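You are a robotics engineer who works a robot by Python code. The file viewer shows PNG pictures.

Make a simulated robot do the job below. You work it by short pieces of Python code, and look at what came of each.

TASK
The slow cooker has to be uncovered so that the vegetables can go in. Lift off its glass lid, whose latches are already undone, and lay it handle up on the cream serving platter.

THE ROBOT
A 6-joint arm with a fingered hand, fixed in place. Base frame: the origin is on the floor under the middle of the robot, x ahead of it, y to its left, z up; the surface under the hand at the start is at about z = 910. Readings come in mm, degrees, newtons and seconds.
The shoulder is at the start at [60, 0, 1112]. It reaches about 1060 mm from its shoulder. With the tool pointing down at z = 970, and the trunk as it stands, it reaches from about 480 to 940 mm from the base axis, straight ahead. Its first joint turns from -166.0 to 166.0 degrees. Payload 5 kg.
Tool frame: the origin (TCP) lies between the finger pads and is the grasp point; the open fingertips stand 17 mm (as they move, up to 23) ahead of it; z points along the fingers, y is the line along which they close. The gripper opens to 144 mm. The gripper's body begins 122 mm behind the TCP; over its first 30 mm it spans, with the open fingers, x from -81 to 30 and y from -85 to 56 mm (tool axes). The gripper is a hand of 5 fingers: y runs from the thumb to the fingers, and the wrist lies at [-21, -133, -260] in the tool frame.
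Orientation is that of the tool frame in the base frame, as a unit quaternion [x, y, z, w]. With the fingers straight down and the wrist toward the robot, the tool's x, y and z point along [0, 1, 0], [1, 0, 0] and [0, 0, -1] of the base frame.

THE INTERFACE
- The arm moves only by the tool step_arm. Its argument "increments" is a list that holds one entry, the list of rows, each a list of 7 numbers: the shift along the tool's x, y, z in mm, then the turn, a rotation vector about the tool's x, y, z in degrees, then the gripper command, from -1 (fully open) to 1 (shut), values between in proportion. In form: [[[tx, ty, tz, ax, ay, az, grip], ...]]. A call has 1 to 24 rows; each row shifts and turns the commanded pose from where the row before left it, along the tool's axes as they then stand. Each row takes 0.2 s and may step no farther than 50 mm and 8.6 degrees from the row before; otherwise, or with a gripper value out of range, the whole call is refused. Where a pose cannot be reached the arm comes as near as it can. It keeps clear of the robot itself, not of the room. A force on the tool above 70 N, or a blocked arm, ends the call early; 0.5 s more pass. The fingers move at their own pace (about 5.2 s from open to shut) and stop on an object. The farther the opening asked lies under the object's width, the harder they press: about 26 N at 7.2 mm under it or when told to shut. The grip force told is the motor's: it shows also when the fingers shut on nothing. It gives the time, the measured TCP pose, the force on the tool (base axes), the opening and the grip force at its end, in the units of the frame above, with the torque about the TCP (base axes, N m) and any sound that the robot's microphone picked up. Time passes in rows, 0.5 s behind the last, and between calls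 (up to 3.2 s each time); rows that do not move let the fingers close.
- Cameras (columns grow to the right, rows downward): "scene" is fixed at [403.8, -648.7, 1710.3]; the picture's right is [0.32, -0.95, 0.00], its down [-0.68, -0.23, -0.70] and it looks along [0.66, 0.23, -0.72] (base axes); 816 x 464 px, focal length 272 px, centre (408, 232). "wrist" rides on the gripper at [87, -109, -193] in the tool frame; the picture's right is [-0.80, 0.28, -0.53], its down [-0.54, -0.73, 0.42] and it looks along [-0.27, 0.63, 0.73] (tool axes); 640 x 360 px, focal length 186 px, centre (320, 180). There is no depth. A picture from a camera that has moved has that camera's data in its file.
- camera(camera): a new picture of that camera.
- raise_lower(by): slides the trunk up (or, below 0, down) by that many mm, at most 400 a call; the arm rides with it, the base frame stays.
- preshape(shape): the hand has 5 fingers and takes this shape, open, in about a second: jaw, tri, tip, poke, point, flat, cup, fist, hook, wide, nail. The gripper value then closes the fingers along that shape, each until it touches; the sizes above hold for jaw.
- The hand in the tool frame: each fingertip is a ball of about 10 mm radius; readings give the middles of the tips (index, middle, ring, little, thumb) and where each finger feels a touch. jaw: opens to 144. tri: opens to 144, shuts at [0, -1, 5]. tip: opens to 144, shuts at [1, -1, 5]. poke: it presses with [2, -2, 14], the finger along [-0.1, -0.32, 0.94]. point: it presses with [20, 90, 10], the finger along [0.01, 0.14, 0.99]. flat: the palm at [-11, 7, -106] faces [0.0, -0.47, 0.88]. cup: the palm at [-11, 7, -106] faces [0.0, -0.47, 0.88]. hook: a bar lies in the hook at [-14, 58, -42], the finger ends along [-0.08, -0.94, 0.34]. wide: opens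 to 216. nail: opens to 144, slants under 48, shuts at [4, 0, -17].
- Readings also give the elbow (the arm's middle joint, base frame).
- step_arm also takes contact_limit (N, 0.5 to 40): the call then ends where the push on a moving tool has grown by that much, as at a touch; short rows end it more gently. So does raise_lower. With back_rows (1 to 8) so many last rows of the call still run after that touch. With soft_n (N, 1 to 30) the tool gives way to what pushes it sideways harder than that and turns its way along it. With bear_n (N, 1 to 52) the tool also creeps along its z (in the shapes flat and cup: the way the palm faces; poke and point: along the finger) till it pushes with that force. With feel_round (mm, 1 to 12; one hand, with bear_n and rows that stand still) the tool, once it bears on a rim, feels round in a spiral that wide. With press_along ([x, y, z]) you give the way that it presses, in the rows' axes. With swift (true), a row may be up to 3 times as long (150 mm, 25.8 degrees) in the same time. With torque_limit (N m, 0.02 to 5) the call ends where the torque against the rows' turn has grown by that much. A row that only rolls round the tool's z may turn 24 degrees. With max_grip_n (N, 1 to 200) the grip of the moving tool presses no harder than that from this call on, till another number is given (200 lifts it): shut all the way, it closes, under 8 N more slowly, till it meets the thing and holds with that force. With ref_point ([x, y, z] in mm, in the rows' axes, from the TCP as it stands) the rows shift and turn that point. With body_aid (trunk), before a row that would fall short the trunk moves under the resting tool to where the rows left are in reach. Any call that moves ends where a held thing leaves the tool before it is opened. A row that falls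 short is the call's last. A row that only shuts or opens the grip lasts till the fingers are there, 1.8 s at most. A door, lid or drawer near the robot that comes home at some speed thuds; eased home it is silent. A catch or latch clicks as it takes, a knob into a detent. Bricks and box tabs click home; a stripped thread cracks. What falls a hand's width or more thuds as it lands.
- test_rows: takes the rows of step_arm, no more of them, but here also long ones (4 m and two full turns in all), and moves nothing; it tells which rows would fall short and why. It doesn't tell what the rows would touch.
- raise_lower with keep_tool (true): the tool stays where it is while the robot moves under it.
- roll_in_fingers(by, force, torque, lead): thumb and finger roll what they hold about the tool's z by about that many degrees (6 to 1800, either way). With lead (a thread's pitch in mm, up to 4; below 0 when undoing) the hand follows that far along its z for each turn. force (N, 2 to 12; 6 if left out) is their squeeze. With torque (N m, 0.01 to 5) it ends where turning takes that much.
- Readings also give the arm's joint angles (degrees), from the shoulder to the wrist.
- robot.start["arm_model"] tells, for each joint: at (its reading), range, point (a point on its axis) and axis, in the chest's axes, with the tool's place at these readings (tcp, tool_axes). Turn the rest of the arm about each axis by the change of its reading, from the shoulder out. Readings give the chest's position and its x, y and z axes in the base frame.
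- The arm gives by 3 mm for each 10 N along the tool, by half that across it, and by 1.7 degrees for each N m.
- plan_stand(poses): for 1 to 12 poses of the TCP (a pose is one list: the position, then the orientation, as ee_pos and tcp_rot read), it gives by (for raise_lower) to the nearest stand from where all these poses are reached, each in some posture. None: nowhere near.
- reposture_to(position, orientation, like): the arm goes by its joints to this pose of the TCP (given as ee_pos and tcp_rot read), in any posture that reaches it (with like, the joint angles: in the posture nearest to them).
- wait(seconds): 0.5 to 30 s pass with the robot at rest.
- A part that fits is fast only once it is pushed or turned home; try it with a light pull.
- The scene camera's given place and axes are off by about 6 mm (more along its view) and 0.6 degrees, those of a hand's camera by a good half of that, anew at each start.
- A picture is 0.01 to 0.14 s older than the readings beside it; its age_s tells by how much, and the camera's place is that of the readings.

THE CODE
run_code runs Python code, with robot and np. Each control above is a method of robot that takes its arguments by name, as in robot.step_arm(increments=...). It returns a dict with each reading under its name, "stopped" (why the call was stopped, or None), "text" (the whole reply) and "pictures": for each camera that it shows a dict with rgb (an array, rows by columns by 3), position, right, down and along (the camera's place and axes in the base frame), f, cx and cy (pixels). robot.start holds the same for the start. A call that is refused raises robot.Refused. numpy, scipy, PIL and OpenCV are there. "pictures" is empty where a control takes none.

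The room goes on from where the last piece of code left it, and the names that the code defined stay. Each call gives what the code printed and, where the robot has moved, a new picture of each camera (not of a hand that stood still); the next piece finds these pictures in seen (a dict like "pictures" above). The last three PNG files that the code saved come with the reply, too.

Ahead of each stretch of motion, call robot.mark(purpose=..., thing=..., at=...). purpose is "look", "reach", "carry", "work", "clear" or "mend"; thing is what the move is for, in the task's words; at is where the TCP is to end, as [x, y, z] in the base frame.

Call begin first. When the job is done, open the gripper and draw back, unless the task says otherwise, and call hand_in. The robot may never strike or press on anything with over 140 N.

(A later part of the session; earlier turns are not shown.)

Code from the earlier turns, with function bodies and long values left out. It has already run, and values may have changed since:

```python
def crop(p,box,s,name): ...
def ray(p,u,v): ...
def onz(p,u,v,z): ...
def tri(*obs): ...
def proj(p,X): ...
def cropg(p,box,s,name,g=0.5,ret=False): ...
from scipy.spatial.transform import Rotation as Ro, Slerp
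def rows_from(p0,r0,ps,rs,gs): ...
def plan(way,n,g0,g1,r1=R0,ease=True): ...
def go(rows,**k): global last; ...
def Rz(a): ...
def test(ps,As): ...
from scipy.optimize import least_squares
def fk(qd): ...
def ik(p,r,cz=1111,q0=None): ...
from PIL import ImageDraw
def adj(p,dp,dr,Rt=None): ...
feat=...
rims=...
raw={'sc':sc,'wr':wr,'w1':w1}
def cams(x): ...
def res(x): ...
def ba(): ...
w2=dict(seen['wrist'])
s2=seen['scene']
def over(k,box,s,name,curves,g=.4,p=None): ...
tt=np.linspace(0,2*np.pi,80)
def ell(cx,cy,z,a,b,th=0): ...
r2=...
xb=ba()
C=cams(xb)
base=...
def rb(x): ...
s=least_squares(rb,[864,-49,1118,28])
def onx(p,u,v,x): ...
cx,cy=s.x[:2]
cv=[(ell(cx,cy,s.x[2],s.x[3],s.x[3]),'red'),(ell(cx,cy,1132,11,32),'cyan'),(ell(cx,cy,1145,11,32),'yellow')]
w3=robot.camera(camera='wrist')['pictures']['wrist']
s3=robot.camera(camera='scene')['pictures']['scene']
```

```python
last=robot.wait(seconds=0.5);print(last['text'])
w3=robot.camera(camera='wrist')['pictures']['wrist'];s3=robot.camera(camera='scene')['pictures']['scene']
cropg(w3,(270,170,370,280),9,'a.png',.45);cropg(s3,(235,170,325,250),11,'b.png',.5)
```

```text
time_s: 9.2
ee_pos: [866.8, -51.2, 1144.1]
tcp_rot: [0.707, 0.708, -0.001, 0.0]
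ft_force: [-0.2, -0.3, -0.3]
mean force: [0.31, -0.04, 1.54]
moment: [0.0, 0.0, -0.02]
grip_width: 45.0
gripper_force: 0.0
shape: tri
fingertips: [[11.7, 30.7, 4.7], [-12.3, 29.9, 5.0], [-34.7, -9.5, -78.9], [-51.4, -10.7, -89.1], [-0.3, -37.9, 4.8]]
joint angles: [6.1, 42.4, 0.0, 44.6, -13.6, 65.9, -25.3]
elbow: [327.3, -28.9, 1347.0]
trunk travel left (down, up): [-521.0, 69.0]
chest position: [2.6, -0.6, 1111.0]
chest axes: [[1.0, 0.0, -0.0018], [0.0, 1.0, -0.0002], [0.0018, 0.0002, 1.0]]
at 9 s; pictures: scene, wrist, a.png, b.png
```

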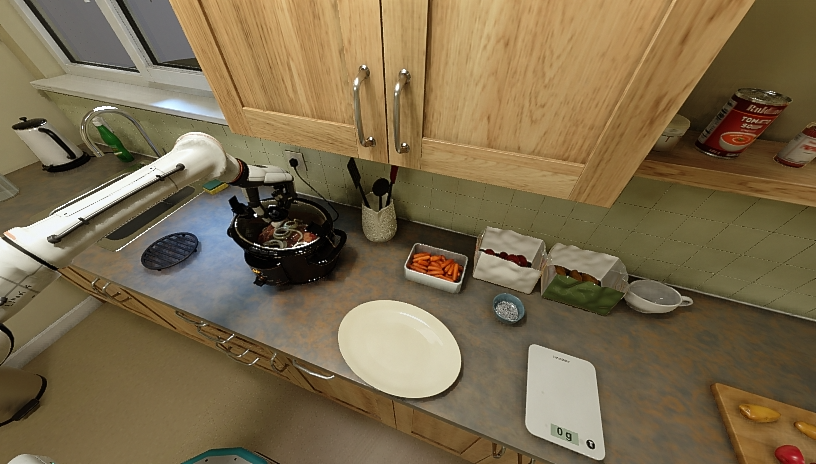

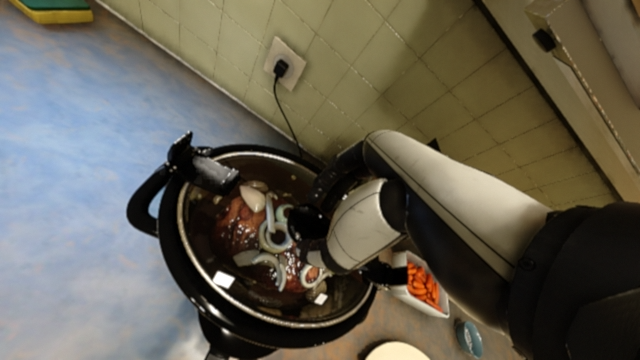

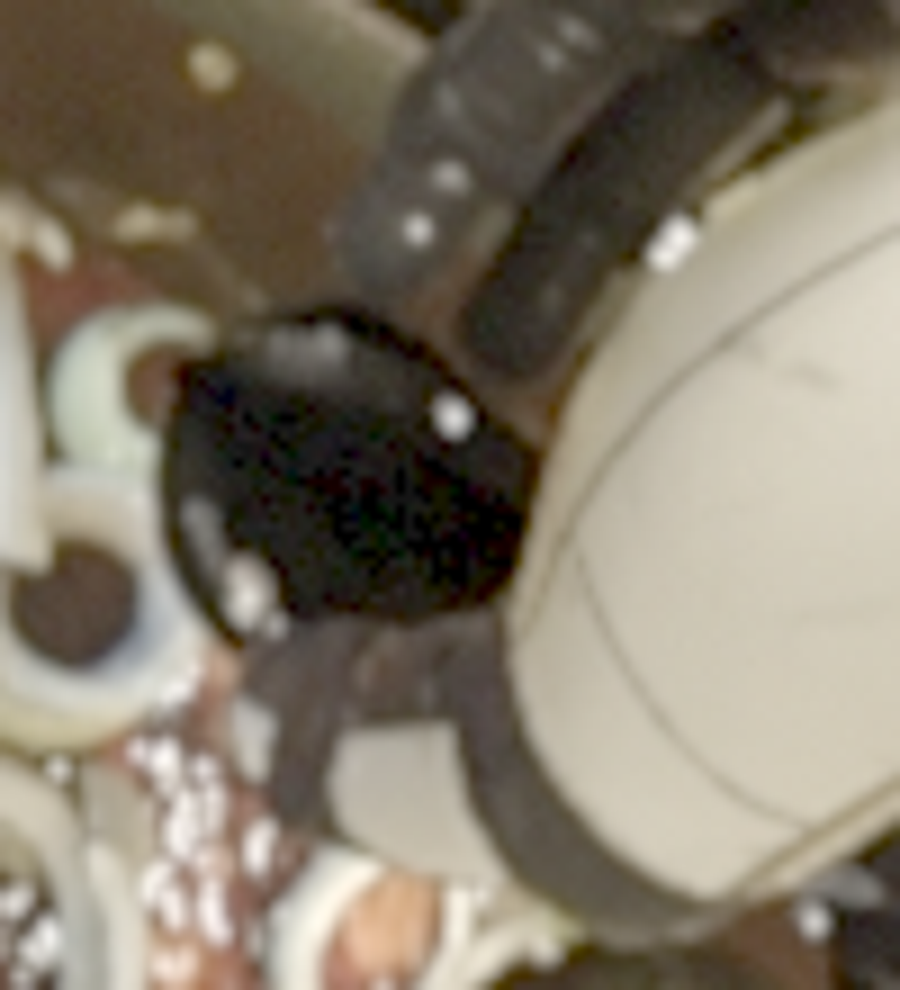

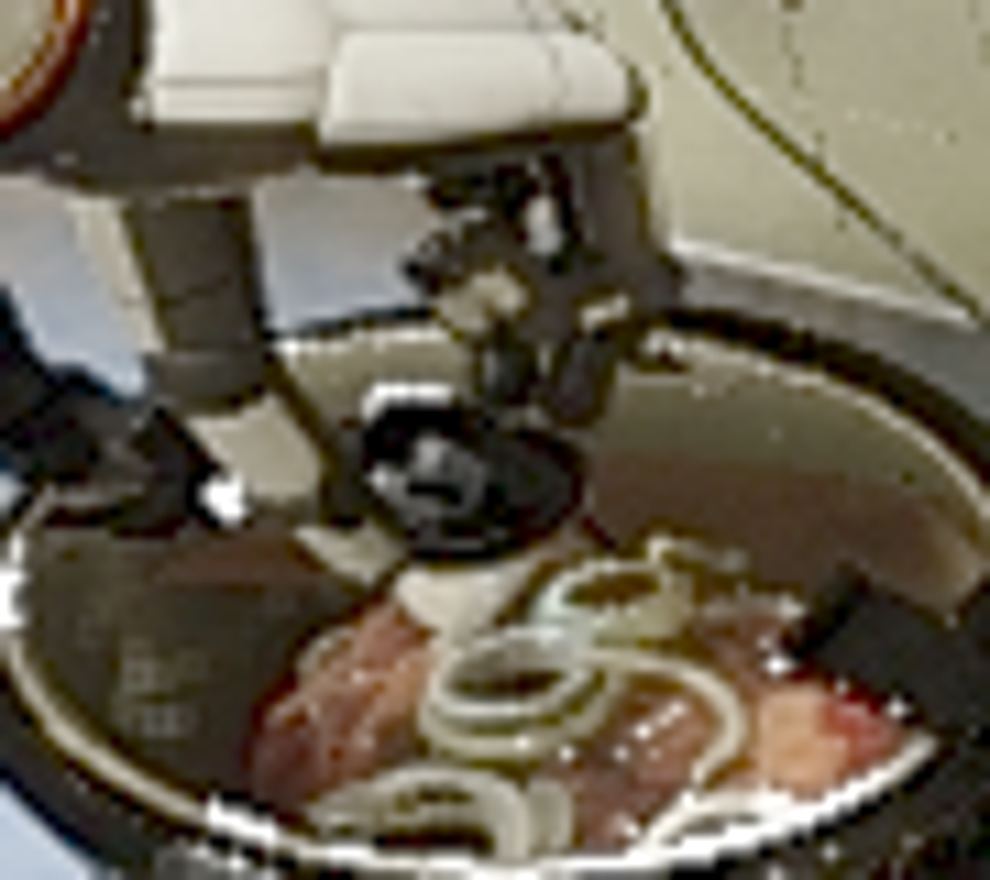

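```python
go(plan([[866.5,-49,1131]],5,0.40,0.40,ease=False),contact_limit=3)
w3=robot.camera(camera='wrist')['pictures']['wrist'];s3=robot.camera(camera='scene')['pictures']['scene']
cropg(w3,(270,170,370,280),9,'a.png',.45);cropg(s3,(235,170,325,250),11,'b.png',.5)
```

```text
time_s: 10.3
ee_pos: [866.7, -49.9, 1144.4]
tcp_rot: [0.707, 0.707, 0.002, 0.0]
ft_force: [-1.5, 0.4, 2.8]
moment: [-0.01, 0.08, 0.02]
grip_width: 43.6
gripper_force: 0.0
shape: tri
fingertips: [[11.7, 30.7, 4.7], [-12.2, 31.1, 5.0], [-34.7, -9.5, -78.9], [-50.6, -10.4, -88.1], [-0.8, -33.5, 4.7]]
touch: [-, -, -, -, [-1.1, -28.4, 13.0]]
joint angles: [6.1, 41.8, 0.0, 45.8, -13.0, 64.9, -25.1]
elbow: [323.7, -27.3, 1349.2]
joints allow a turn about the tool's z of: [50.0, -20.0]
trunk travel left (down, up): [-521.0, 69.0]
chest position: [2.2, -0.6, 1111.1]
chest axes: [[1.0, 0.0, -0.0015], [0.0, 1.0, -0.0002], [0.0015, 0.0002, 1.0]]
stopped in row 3: the force on the tool changed by as much as was asked; the commanded pose now lies on the row's line, as far along as the tool got
at 10 s; pictures: scene, wrist, a.png, b.png
```

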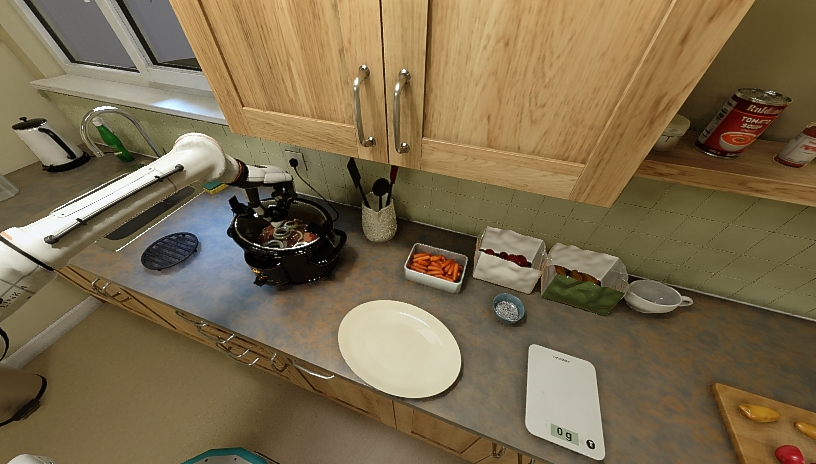

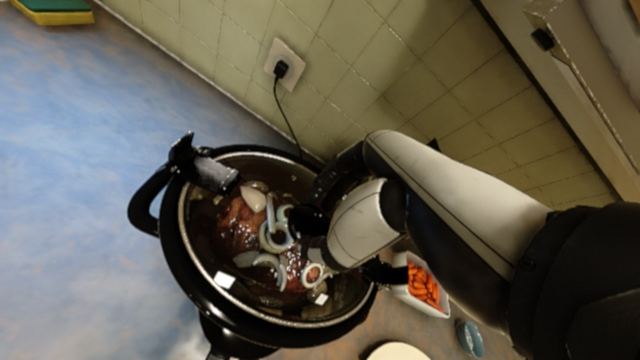

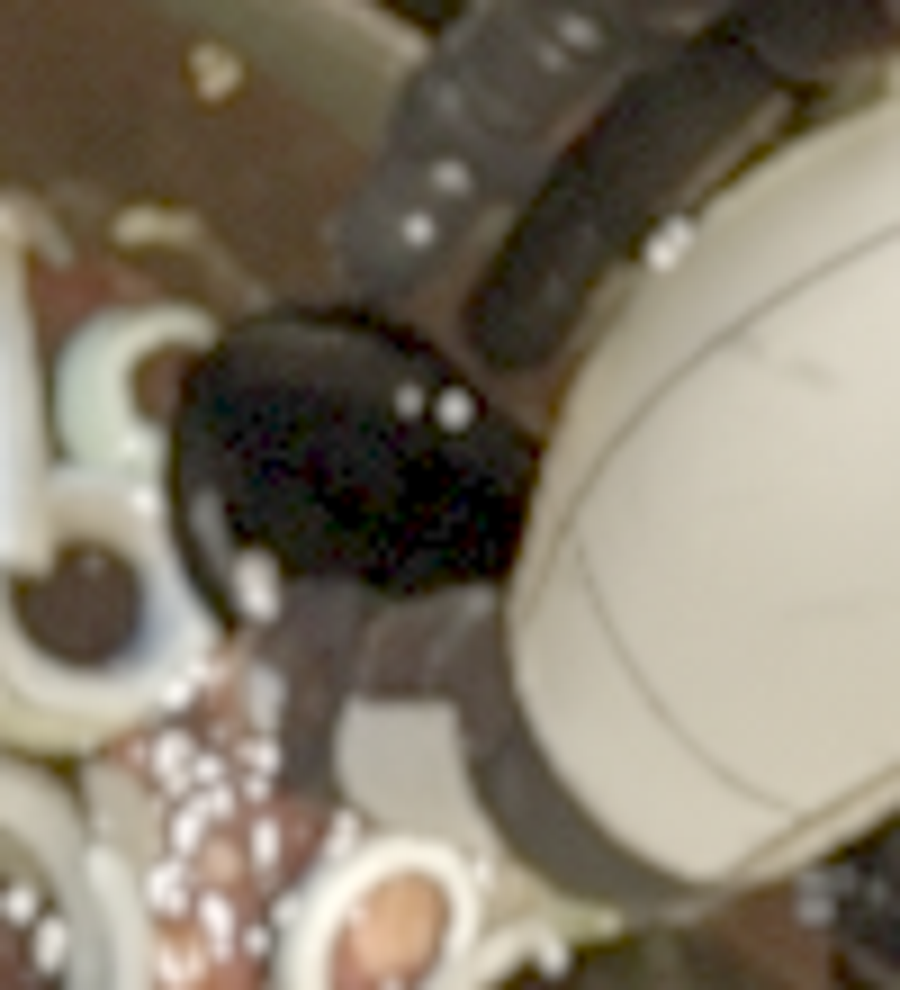

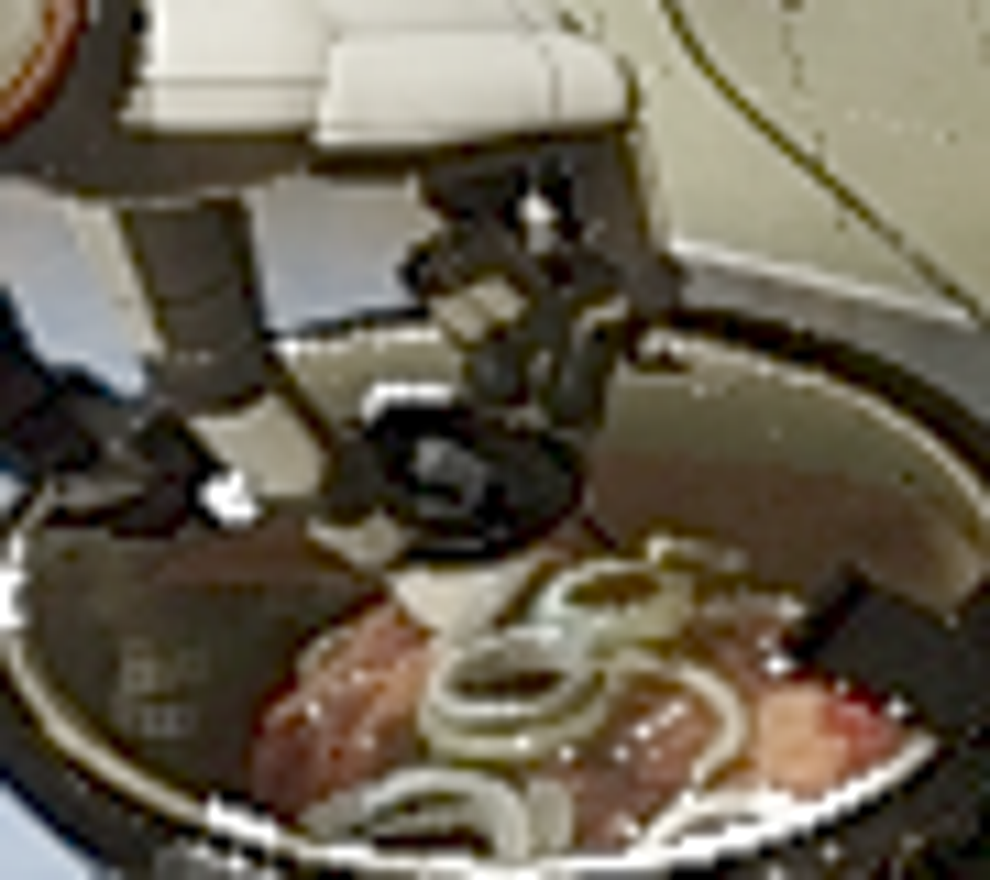

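```python
w3=dict(w3);w3['rgb']=np.mean([np.asarray(robot.camera(camera='wrist')['pictures']['wrist']['rgb'],float) for i in range(10)],0)
s3=dict(s3);s3['rgb']=np.mean([np.asarray(robot.camera(camera='scene')['pictures']['scene']['rgb'],float) for i in range(10)],0)
rr=robot.camera(camera='wrist');print(rr['text']);print({a:b for a,b in rr['pictures']['wrist'].items() if a!='rgb'})
raw['w3']=w3;C=cams(xb);C['s3']=dict(C['sc'],rgb=s3['rgb'])
Rl=Ro.from_quat(last['tcp_rot']);T=[Rl.apply(t)+last['ee_pos'] for t in last['fingertips']]
print(np.round(T,1))
print('mid',tri((C['s3'],235+572/11,170+392/11),(C['w3'],270+512/9,170+322/9)))
print('idx',tri((C['s3'],235+497/11,170+370/11),(C['w3'],270+385/9,170+245/9)))
def ball(p,X,r): return X+r*(np.outer(np.cos(tt),p['right'])+np.outer(np.sin(tt),p['down']))
for k,box,s_,n in (('w3',(270,180,350,270),12,'a.png'),('s3',(250,185,310,240),18,'b.png')):
    over(k,box,s_,n,[(ball(C[k],T[i],10),'red') for i in (0,1,4)]+[(ell(863,-46,1126,28,28),'cyan')],.33)
cropg(w3,(120,120,420,360),4,'c.png',.5)
```

```text
taken
{'position': array([ 755.7,   37.8, 1337.1]), 'right': array([ 0.2821, -0.7977,  0.5331]), 'down': array([-0.7246, -0.5413, -0.4267]), 'along': array([ 0.6289, -0.2658, -0.7307]), 'f': 186.5, 'cx': 320.0, 'cy': 180.0, 'age_s': 0.022}
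[[ 897.4  -38.2 1139.8]
 [ 897.8  -62.1 1139.5]
 [ 857.   -84.8 1223.2]
 [ 856.1 -100.7 1232.3]
 [ 833.2  -50.7 1139.6]]
mid (array([ 904.3,  -62.9, 1129.2]), [np.float64(1.4), np.float64(1.4)])
idx (array([ 903.5,  -37.4, 1130.3]), [np.float64(2.0), np.float64(2.0)])
at 10 s; pictures: a.png, b.png, c.png
```

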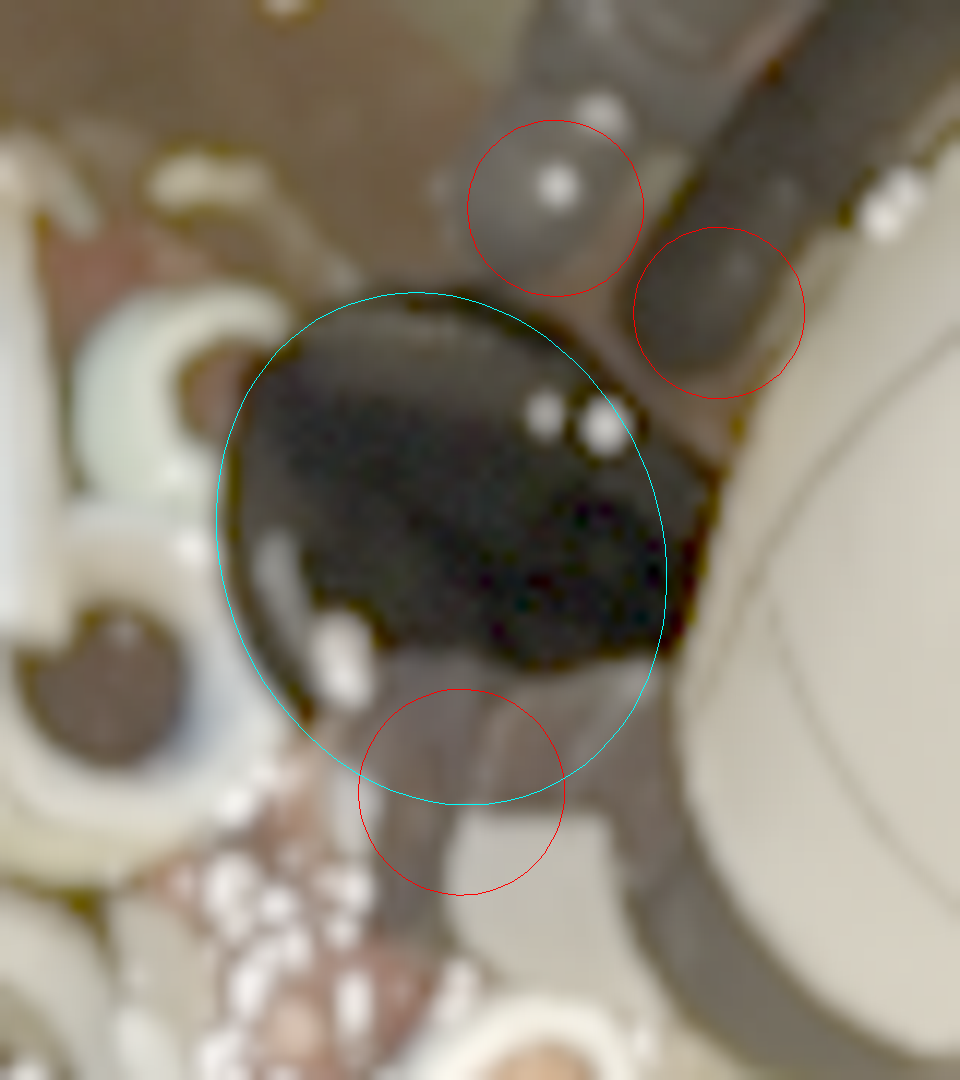

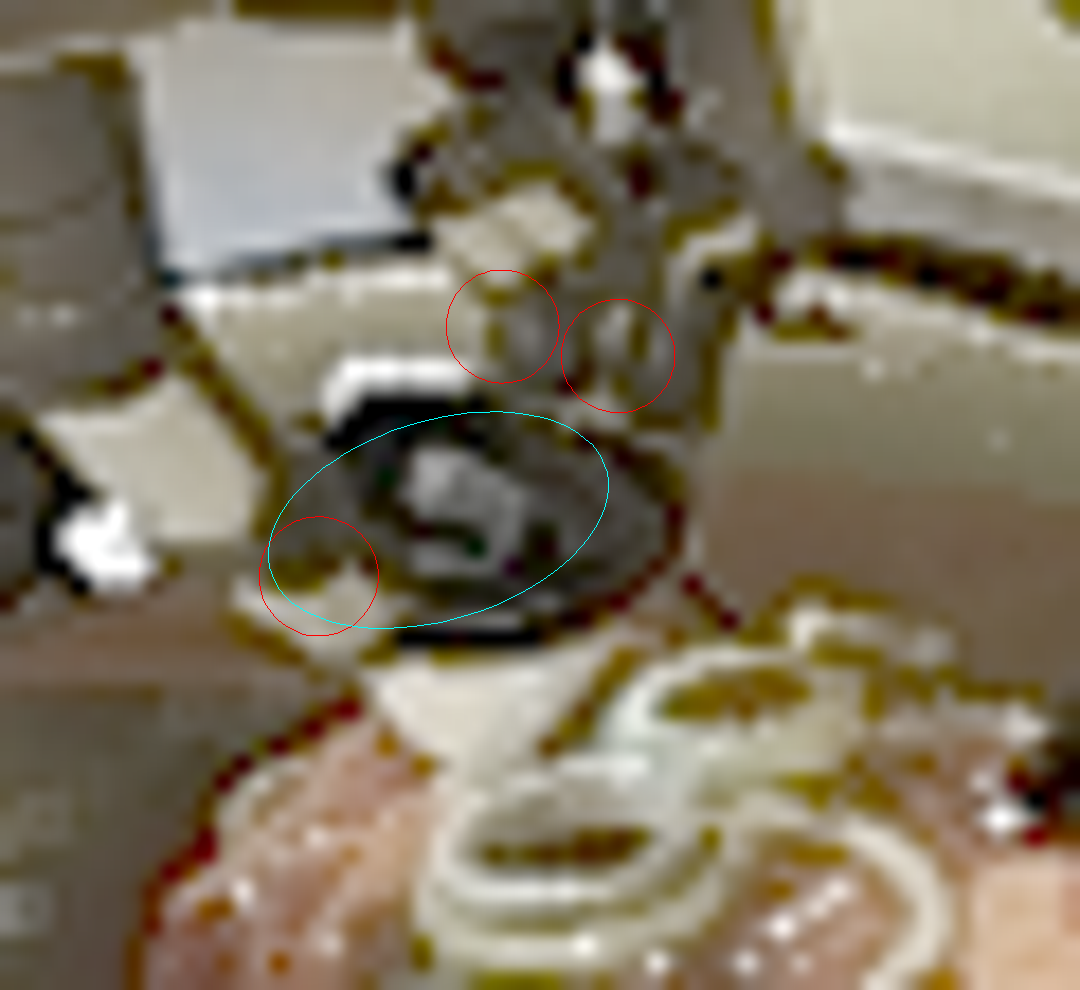

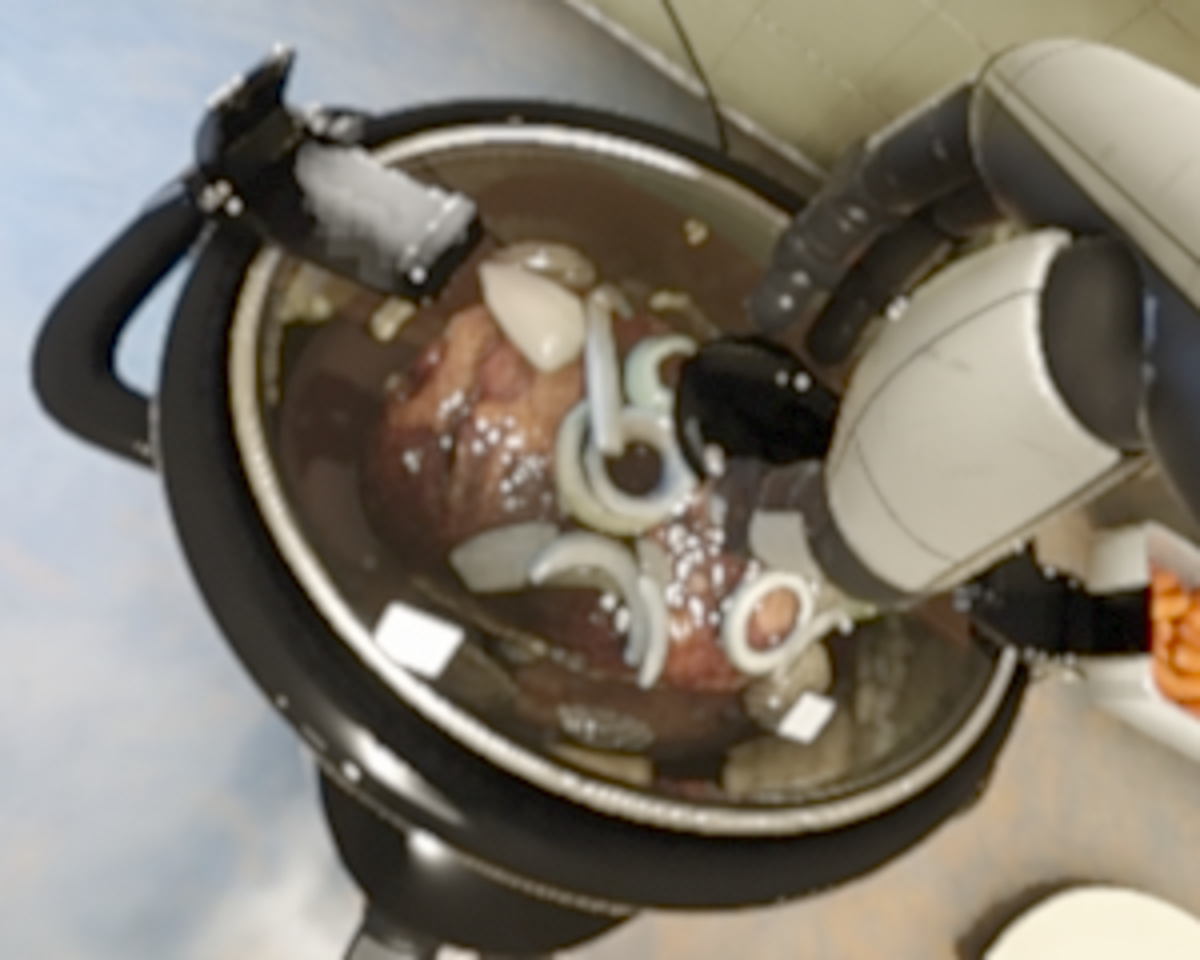

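```python
robot.mark(purpose='reach',thing='glass lid handle',at=[863,-48,1146])
rows=plan([[863,-48,1146]],2,0.40,0.40,ease=False)+[[0,0,0,0,0,0,1]]*3
go(rows)
w4=robot.camera(camera='wrist')['pictures']['wrist'];s4=robot.camera(camera='scene')['pictures']['scene']
cropg(w4,(270,170,370,280),9,'a.png',.45);cropg(s4,(235,170,325,250),11,'b.png',.5)
```

```text
time_s: 12.4
ee_pos: [864.0, -47.0, 1146.8]
tcp_rot: [0.707, 0.707, 0.004, 0.001]
ft_force: [1.2, 1.1, 2.9]
mean force: [1.33, 1.46, 2.0]
moment: [0.03, -0.02, -0.01]
grip_width: 35.5
gripper_force: 5.2
shape: tri
fingertips: [[12.3, 23.6, 4.3], [-11.4, 29.1, 4.3], [-35.0, -10.0, -82.0], [-52.2, -10.7, -91.0], [0.4, -25.4, 3.2]]
touch: [[6.2, 26.3, 17.5], [-5.7, 25.6, 16.3], -, -, [-1.9, -27.6, 15.3]]
joint angles: [6.0, 41.1, 0.0, 46.7, -12.9, 64.4, -24.8]
elbow: [318.9, -27.3, 1351.7]
joints allow a turn about the tool's z of: [50.0, -20.0]
trunk travel left (down, up): [-521.0, 69.0]
chest position: [2.5, -0.4, 1111.1]
chest axes: [[1.0, 0.0, -0.0017], [0.0, 1.0, -0.0003], [0.0017, 0.0003, 1.0]]
at 12 s; pictures: scene, wrist, a.png, b.png
```

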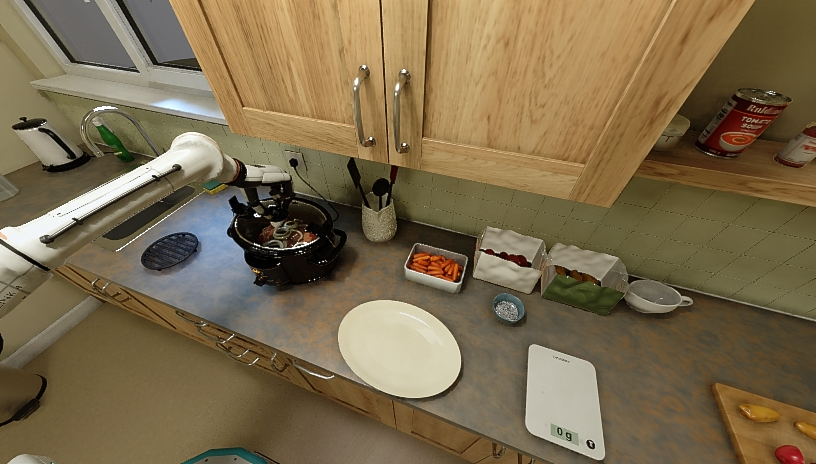

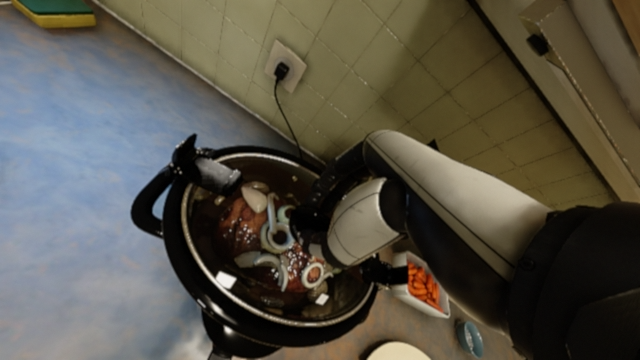

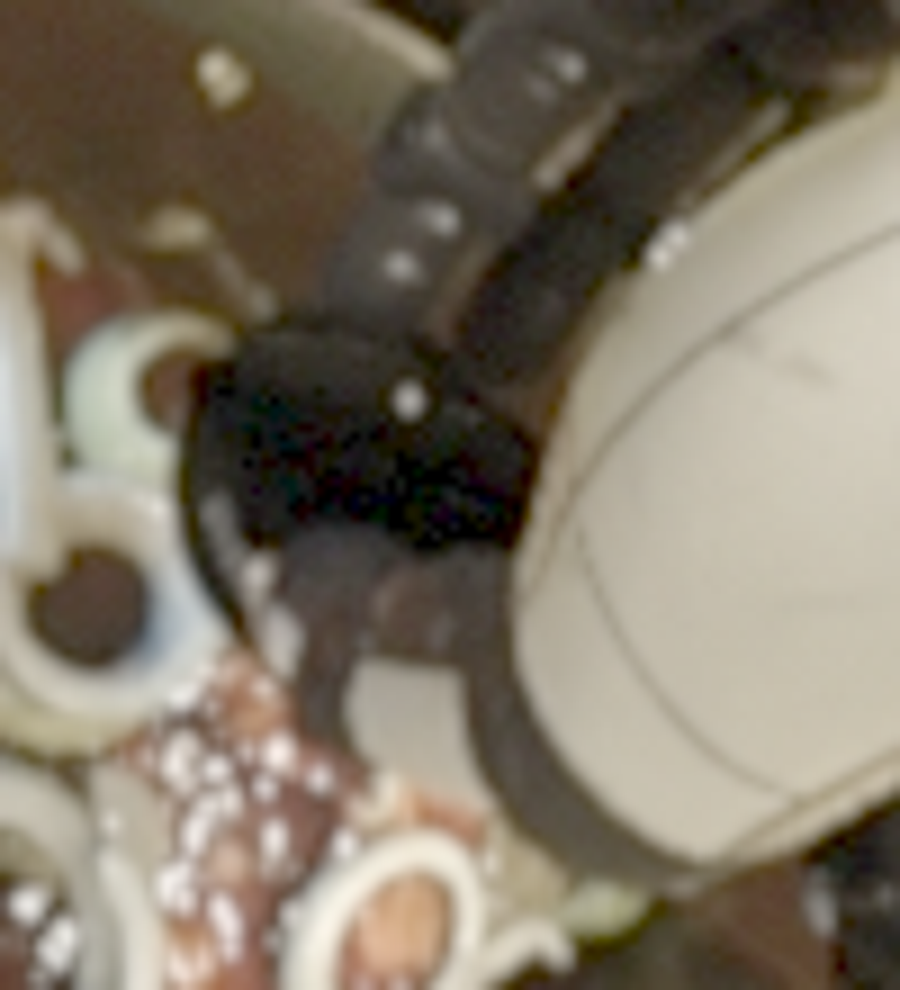

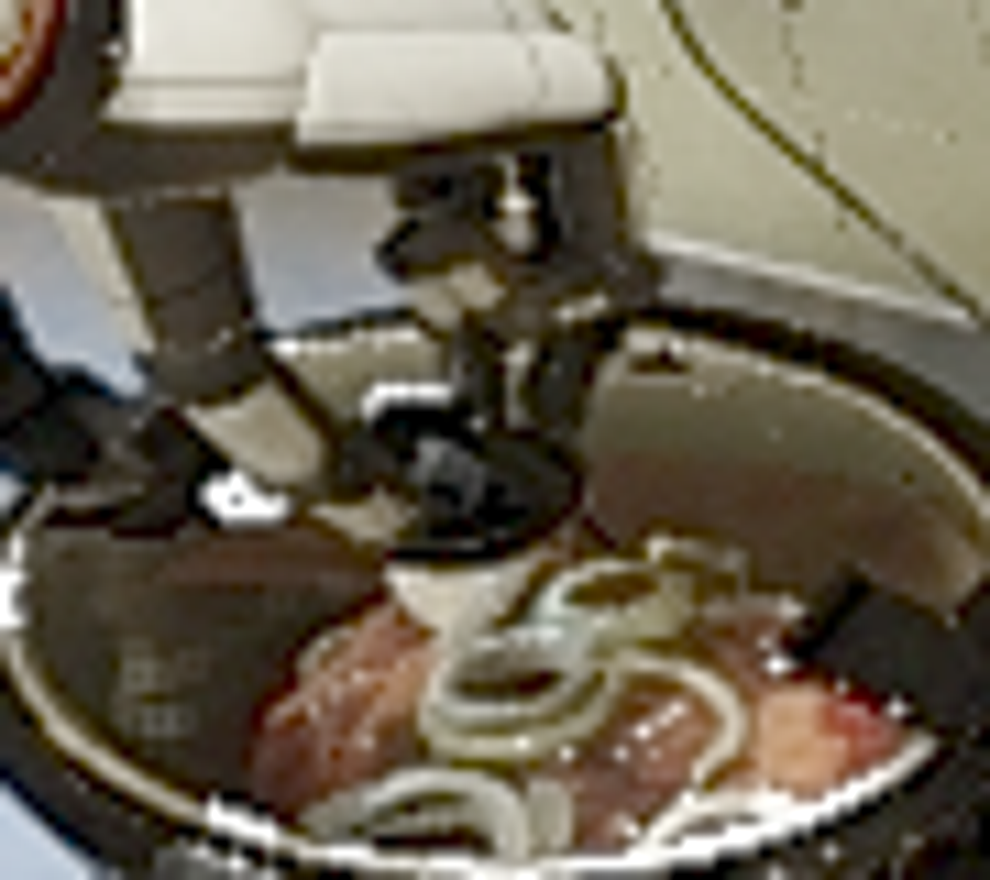

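```python
robot.mark(purpose='reach',thing='glass lid handle',at=[863.5,-47,1150])
go([[0,0,-1.7,0,0,0,1]]*2+[[0,0,0,0,0,0,1]]*4)
w4=robot.camera(camera='wrist')['pictures']['wrist'];s4=robot.camera(camera='scene')['pictures']['scene']
cropg(w4,(270,170,370,280),9,'a.png',.45);cropg(s4,(235,170,325,250),11,'b.png',.5)
```

```text
time_s: 13.5
ee_pos: [863.6, -46.5, 1148.4]
tcp_rot: [0.707, 0.707, 0.003, 0.001]
ft_force: [0.9, 0.3, 1.1]
mean force: [0.25, 0.36, -0.18]
moment: [0.0, -0.01, 0.01]
grip_width: 29.7
gripper_force: 6.7
shape: tri
fingertips: [[12.0, 19.8, 5.3], [-12.6, 25.5, 5.2], [-36.6, -8.8, -84.8], [-52.0, -10.0, -94.0], [1.6, -21.5, 2.2]]
touch: [[6.5, 21.7, 16.5], -, -, -, -]
joint angles: [5.9, 41.2, 0.0, 46.2, -13.2, 65.0, -24.8]
elbow: [318.9, -27.3, 1351.7]
joints allow a turn about the tool's z of: [50.0, -20.0]
trunk travel left (down, up): [-521.0, 69.0]
chest position: [2.6, -0.6, 1111.1]
chest axes: [[1.0, -0.0001, -0.0018], [0.0001, 1.0, -0.0002], [0.0018, 0.0002, 1.0]]
stopped in row 4: the held thing left the tool; the commanded pose is now the measured one
at 13 s; pictures: scene, wrist, a.png, b.png
```

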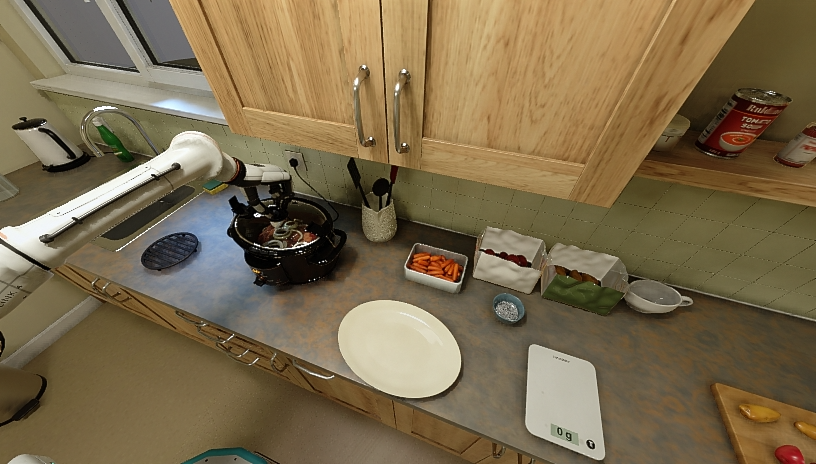

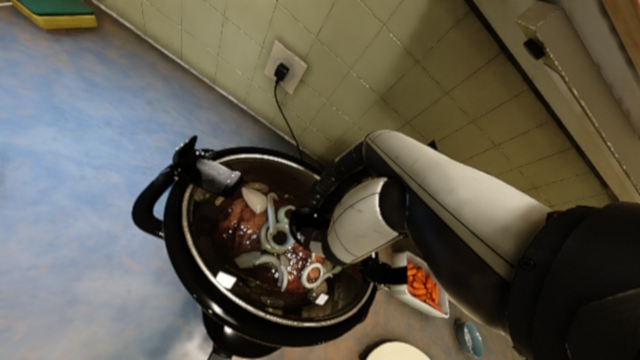

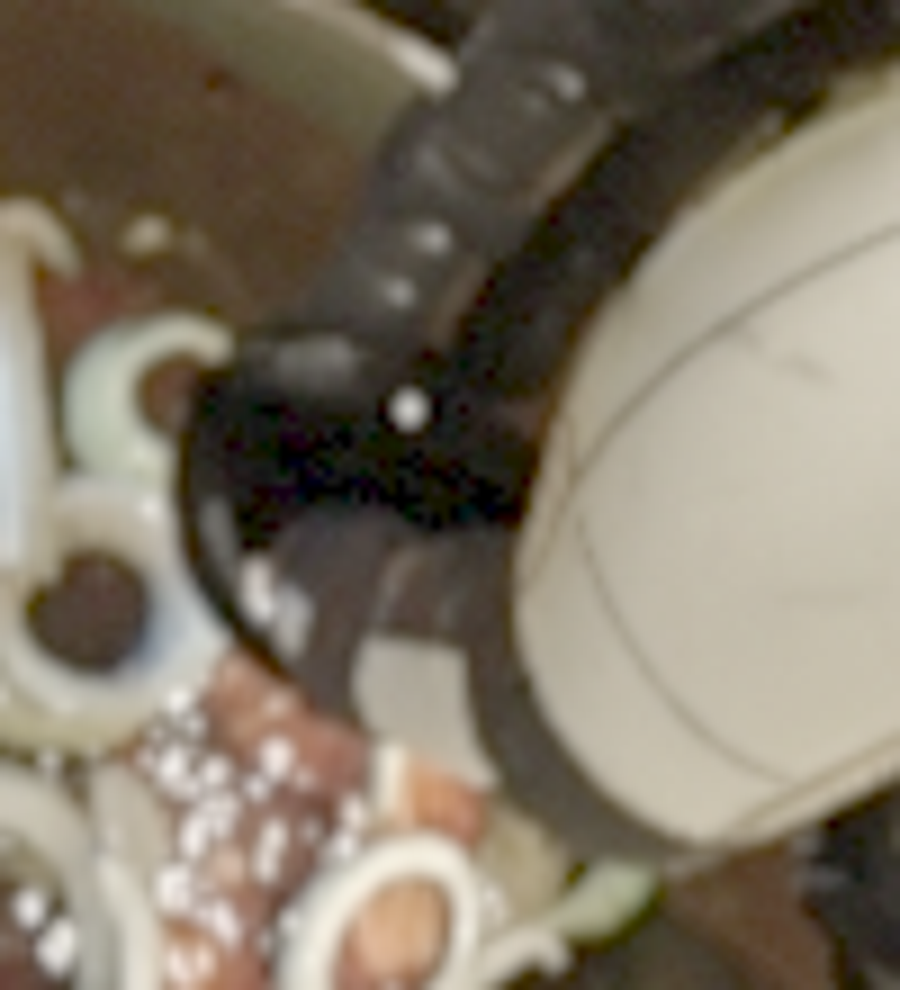

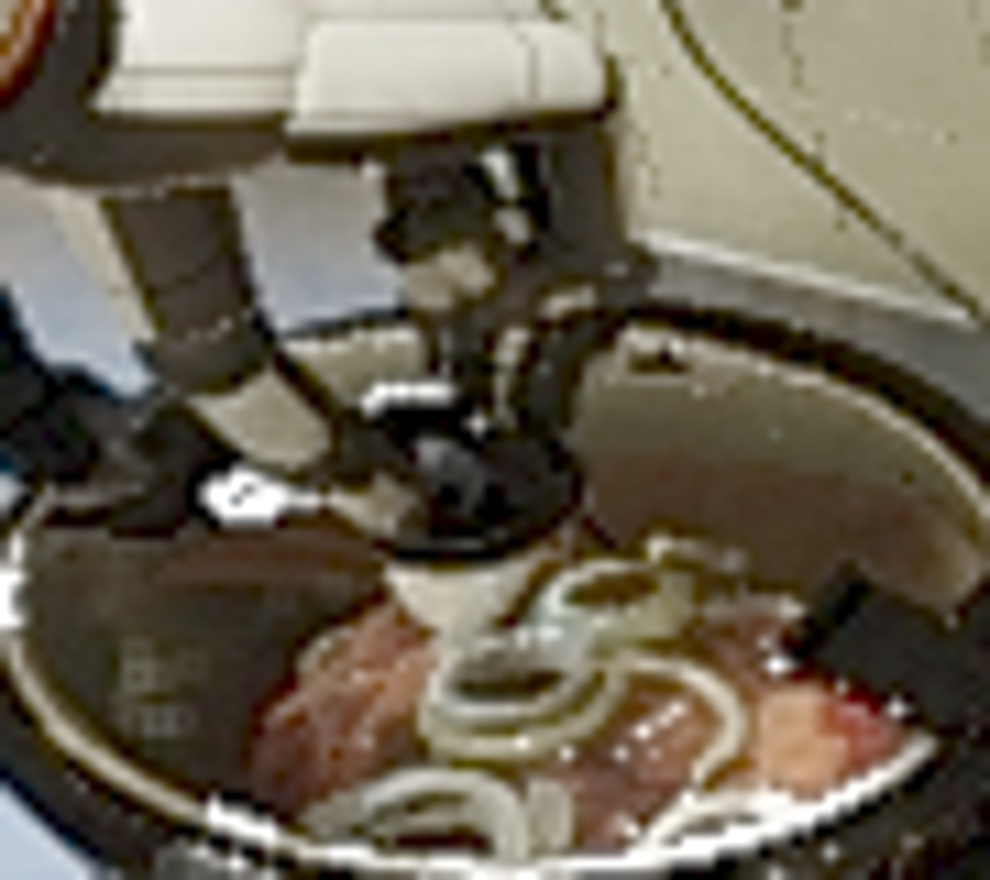

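```python
go([[-0.5,0,-1.5,0,0,0,1]]+[[0,0,0,0,0,0,1]]*6)
w4=robot.camera(camera='wrist')['pictures']['wrist'];s4=robot.camera(camera='scene')['pictures']['scene']
cropg(w4,(270,170,370,280),9,'a.png',.45);cropg(s4,(235,170,325,250),11,'b.png',.5)
```

```text
time_s: 14.1
ee_pos: [865.3, -46.8, 1150.5]
tcp_rot: [0.707, 0.707, 0.004, 0.001]
ft_force: [-0.4, -0.5, -0.3]
moment: [-0.01, 0.04, 0.02]
grip_width: 20.5
gripper_force: 0.2
shape: tri
fingertips: [[12.8, 16.5, 6.0], [-11.6, 22.8, 5.3], [-34.1, -10.5, -80.6], [-51.7, -12.5, -88.1], [-0.3, -20.7, 3.5]]
joint angles: [5.9, 41.4, 0.0, 45.7, -13.3, 65.3, -24.9]
elbow: [321.3, -23.6, 1351.1]
joints allow a turn about the tool's z of: [50.0, -20.0]
trunk travel left (down, up): [-521.0, 69.0]
chest position: [2.5, -0.6, 1111.1]
chest axes: [[1.0, 0.0, -0.0017], [0.0, 1.0, -0.0002], [0.0017, 0.0002, 1.0]]
stopped in row 2: the held thing left the tool; the commanded pose is now the measured one
at 14 s; pictures: scene, wrist, a.png, b.png
```

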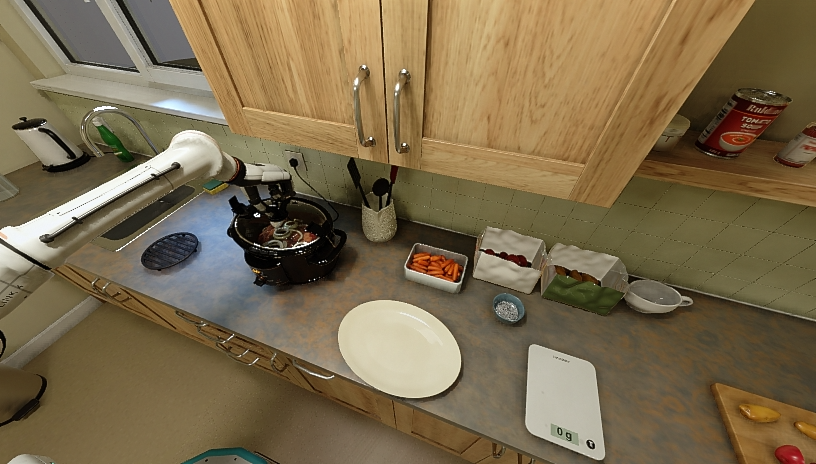

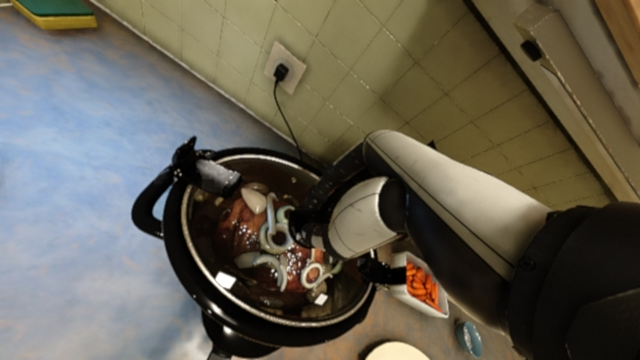

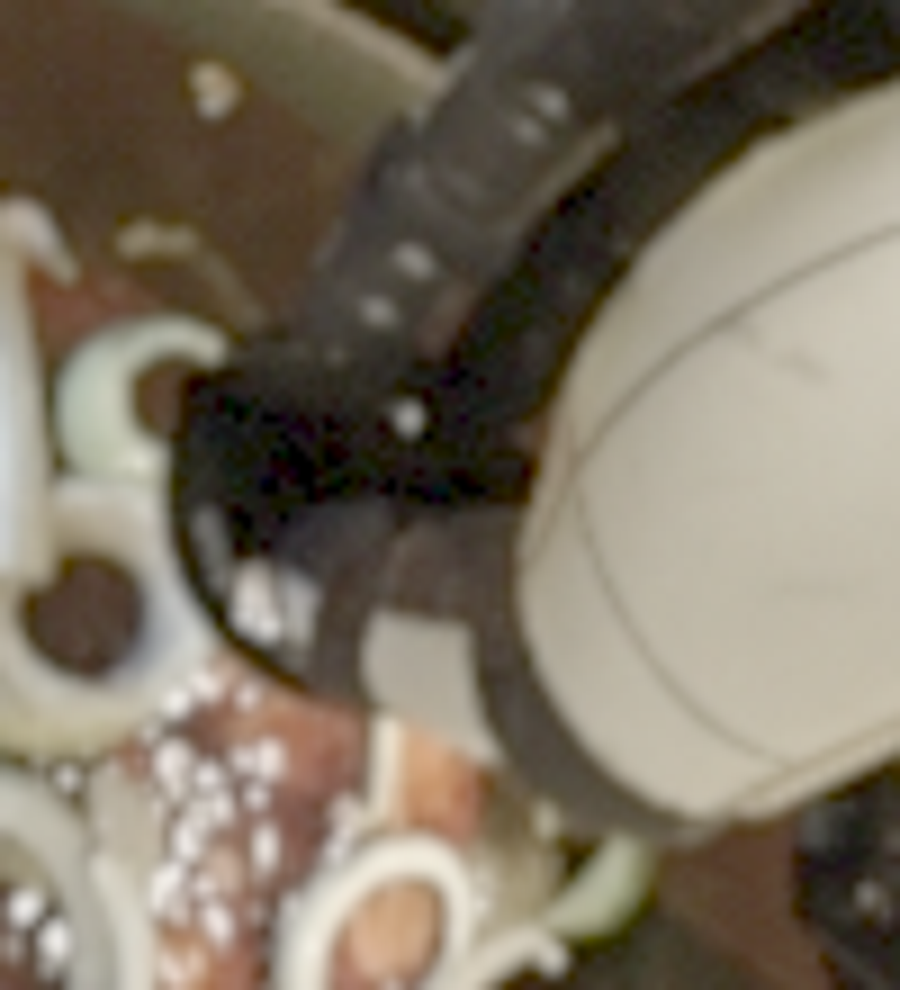

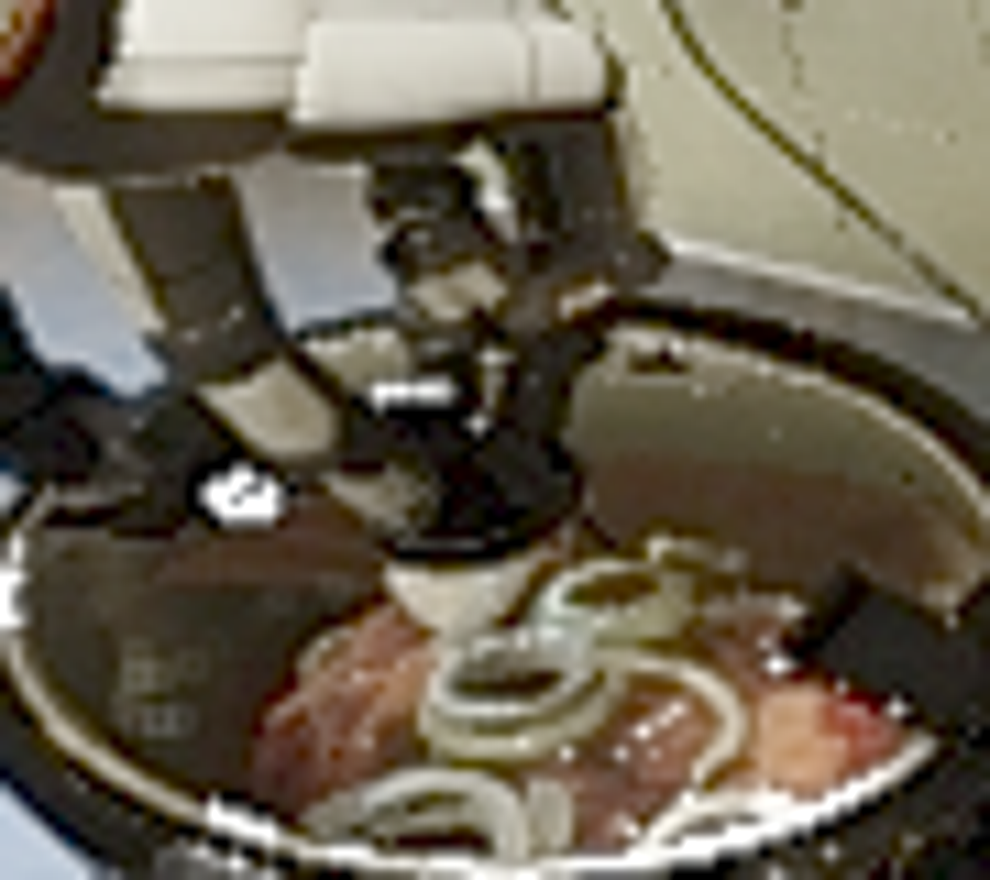

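```python
go([[0,0,0,0,0,0,1]]*5)
w4=robot.camera(camera='wrist')['pictures']['wrist'];s4=robot.camera(camera='scene')['pictures']['scene']
cropg(w4,(270,170,370,280),9,'a.png',.45);cropg(s4,(235,170,325,250),11,'b.png',.5)
```

```text
time_s: 15.9
ee_pos: [865.4, -47.2, 1150.6]
tcp_rot: [0.708, 0.706, 0.005, 0.0]
ft_force: [-0.4, -1.6, 0.9]
mean force: [0.65, -0.56, 1.22]
moment: [0.1, -0.03, -0.02]
grip_width: 1.4
gripper_force: 26.4
shape: tri
fingertips: [[11.1, 11.0, 6.1], [-11.3, 9.5, 5.1], [-34.4, -8.9, -88.7], [-51.4, -9.5, -97.0], [-0.7, -12.0, 3.6]]
touch: [[12.0, 4.0, 6.2], [-12.5, 3.1, 3.2], -, -, [0.7, -5.7, 2.9]]
joint angles: [6.0, 41.4, 0.0, 45.7, -13.1, 65.3, -24.9]
elbow: [321.3, -23.6, 1351.1]
joints allow a turn about the tool's z of: [50.0, -20.0]
trunk travel left (down, up): [-521.0, 69.0]
chest position: [2.4, -0.7, 1111.1]
chest axes: [[1.0, -0.0001, -0.0017], [0.0001, 1.0, -0.0001], [0.0017, 0.0001, 1.0]]
at 16 s; pictures: scene, wrist, a.png, b.png
```

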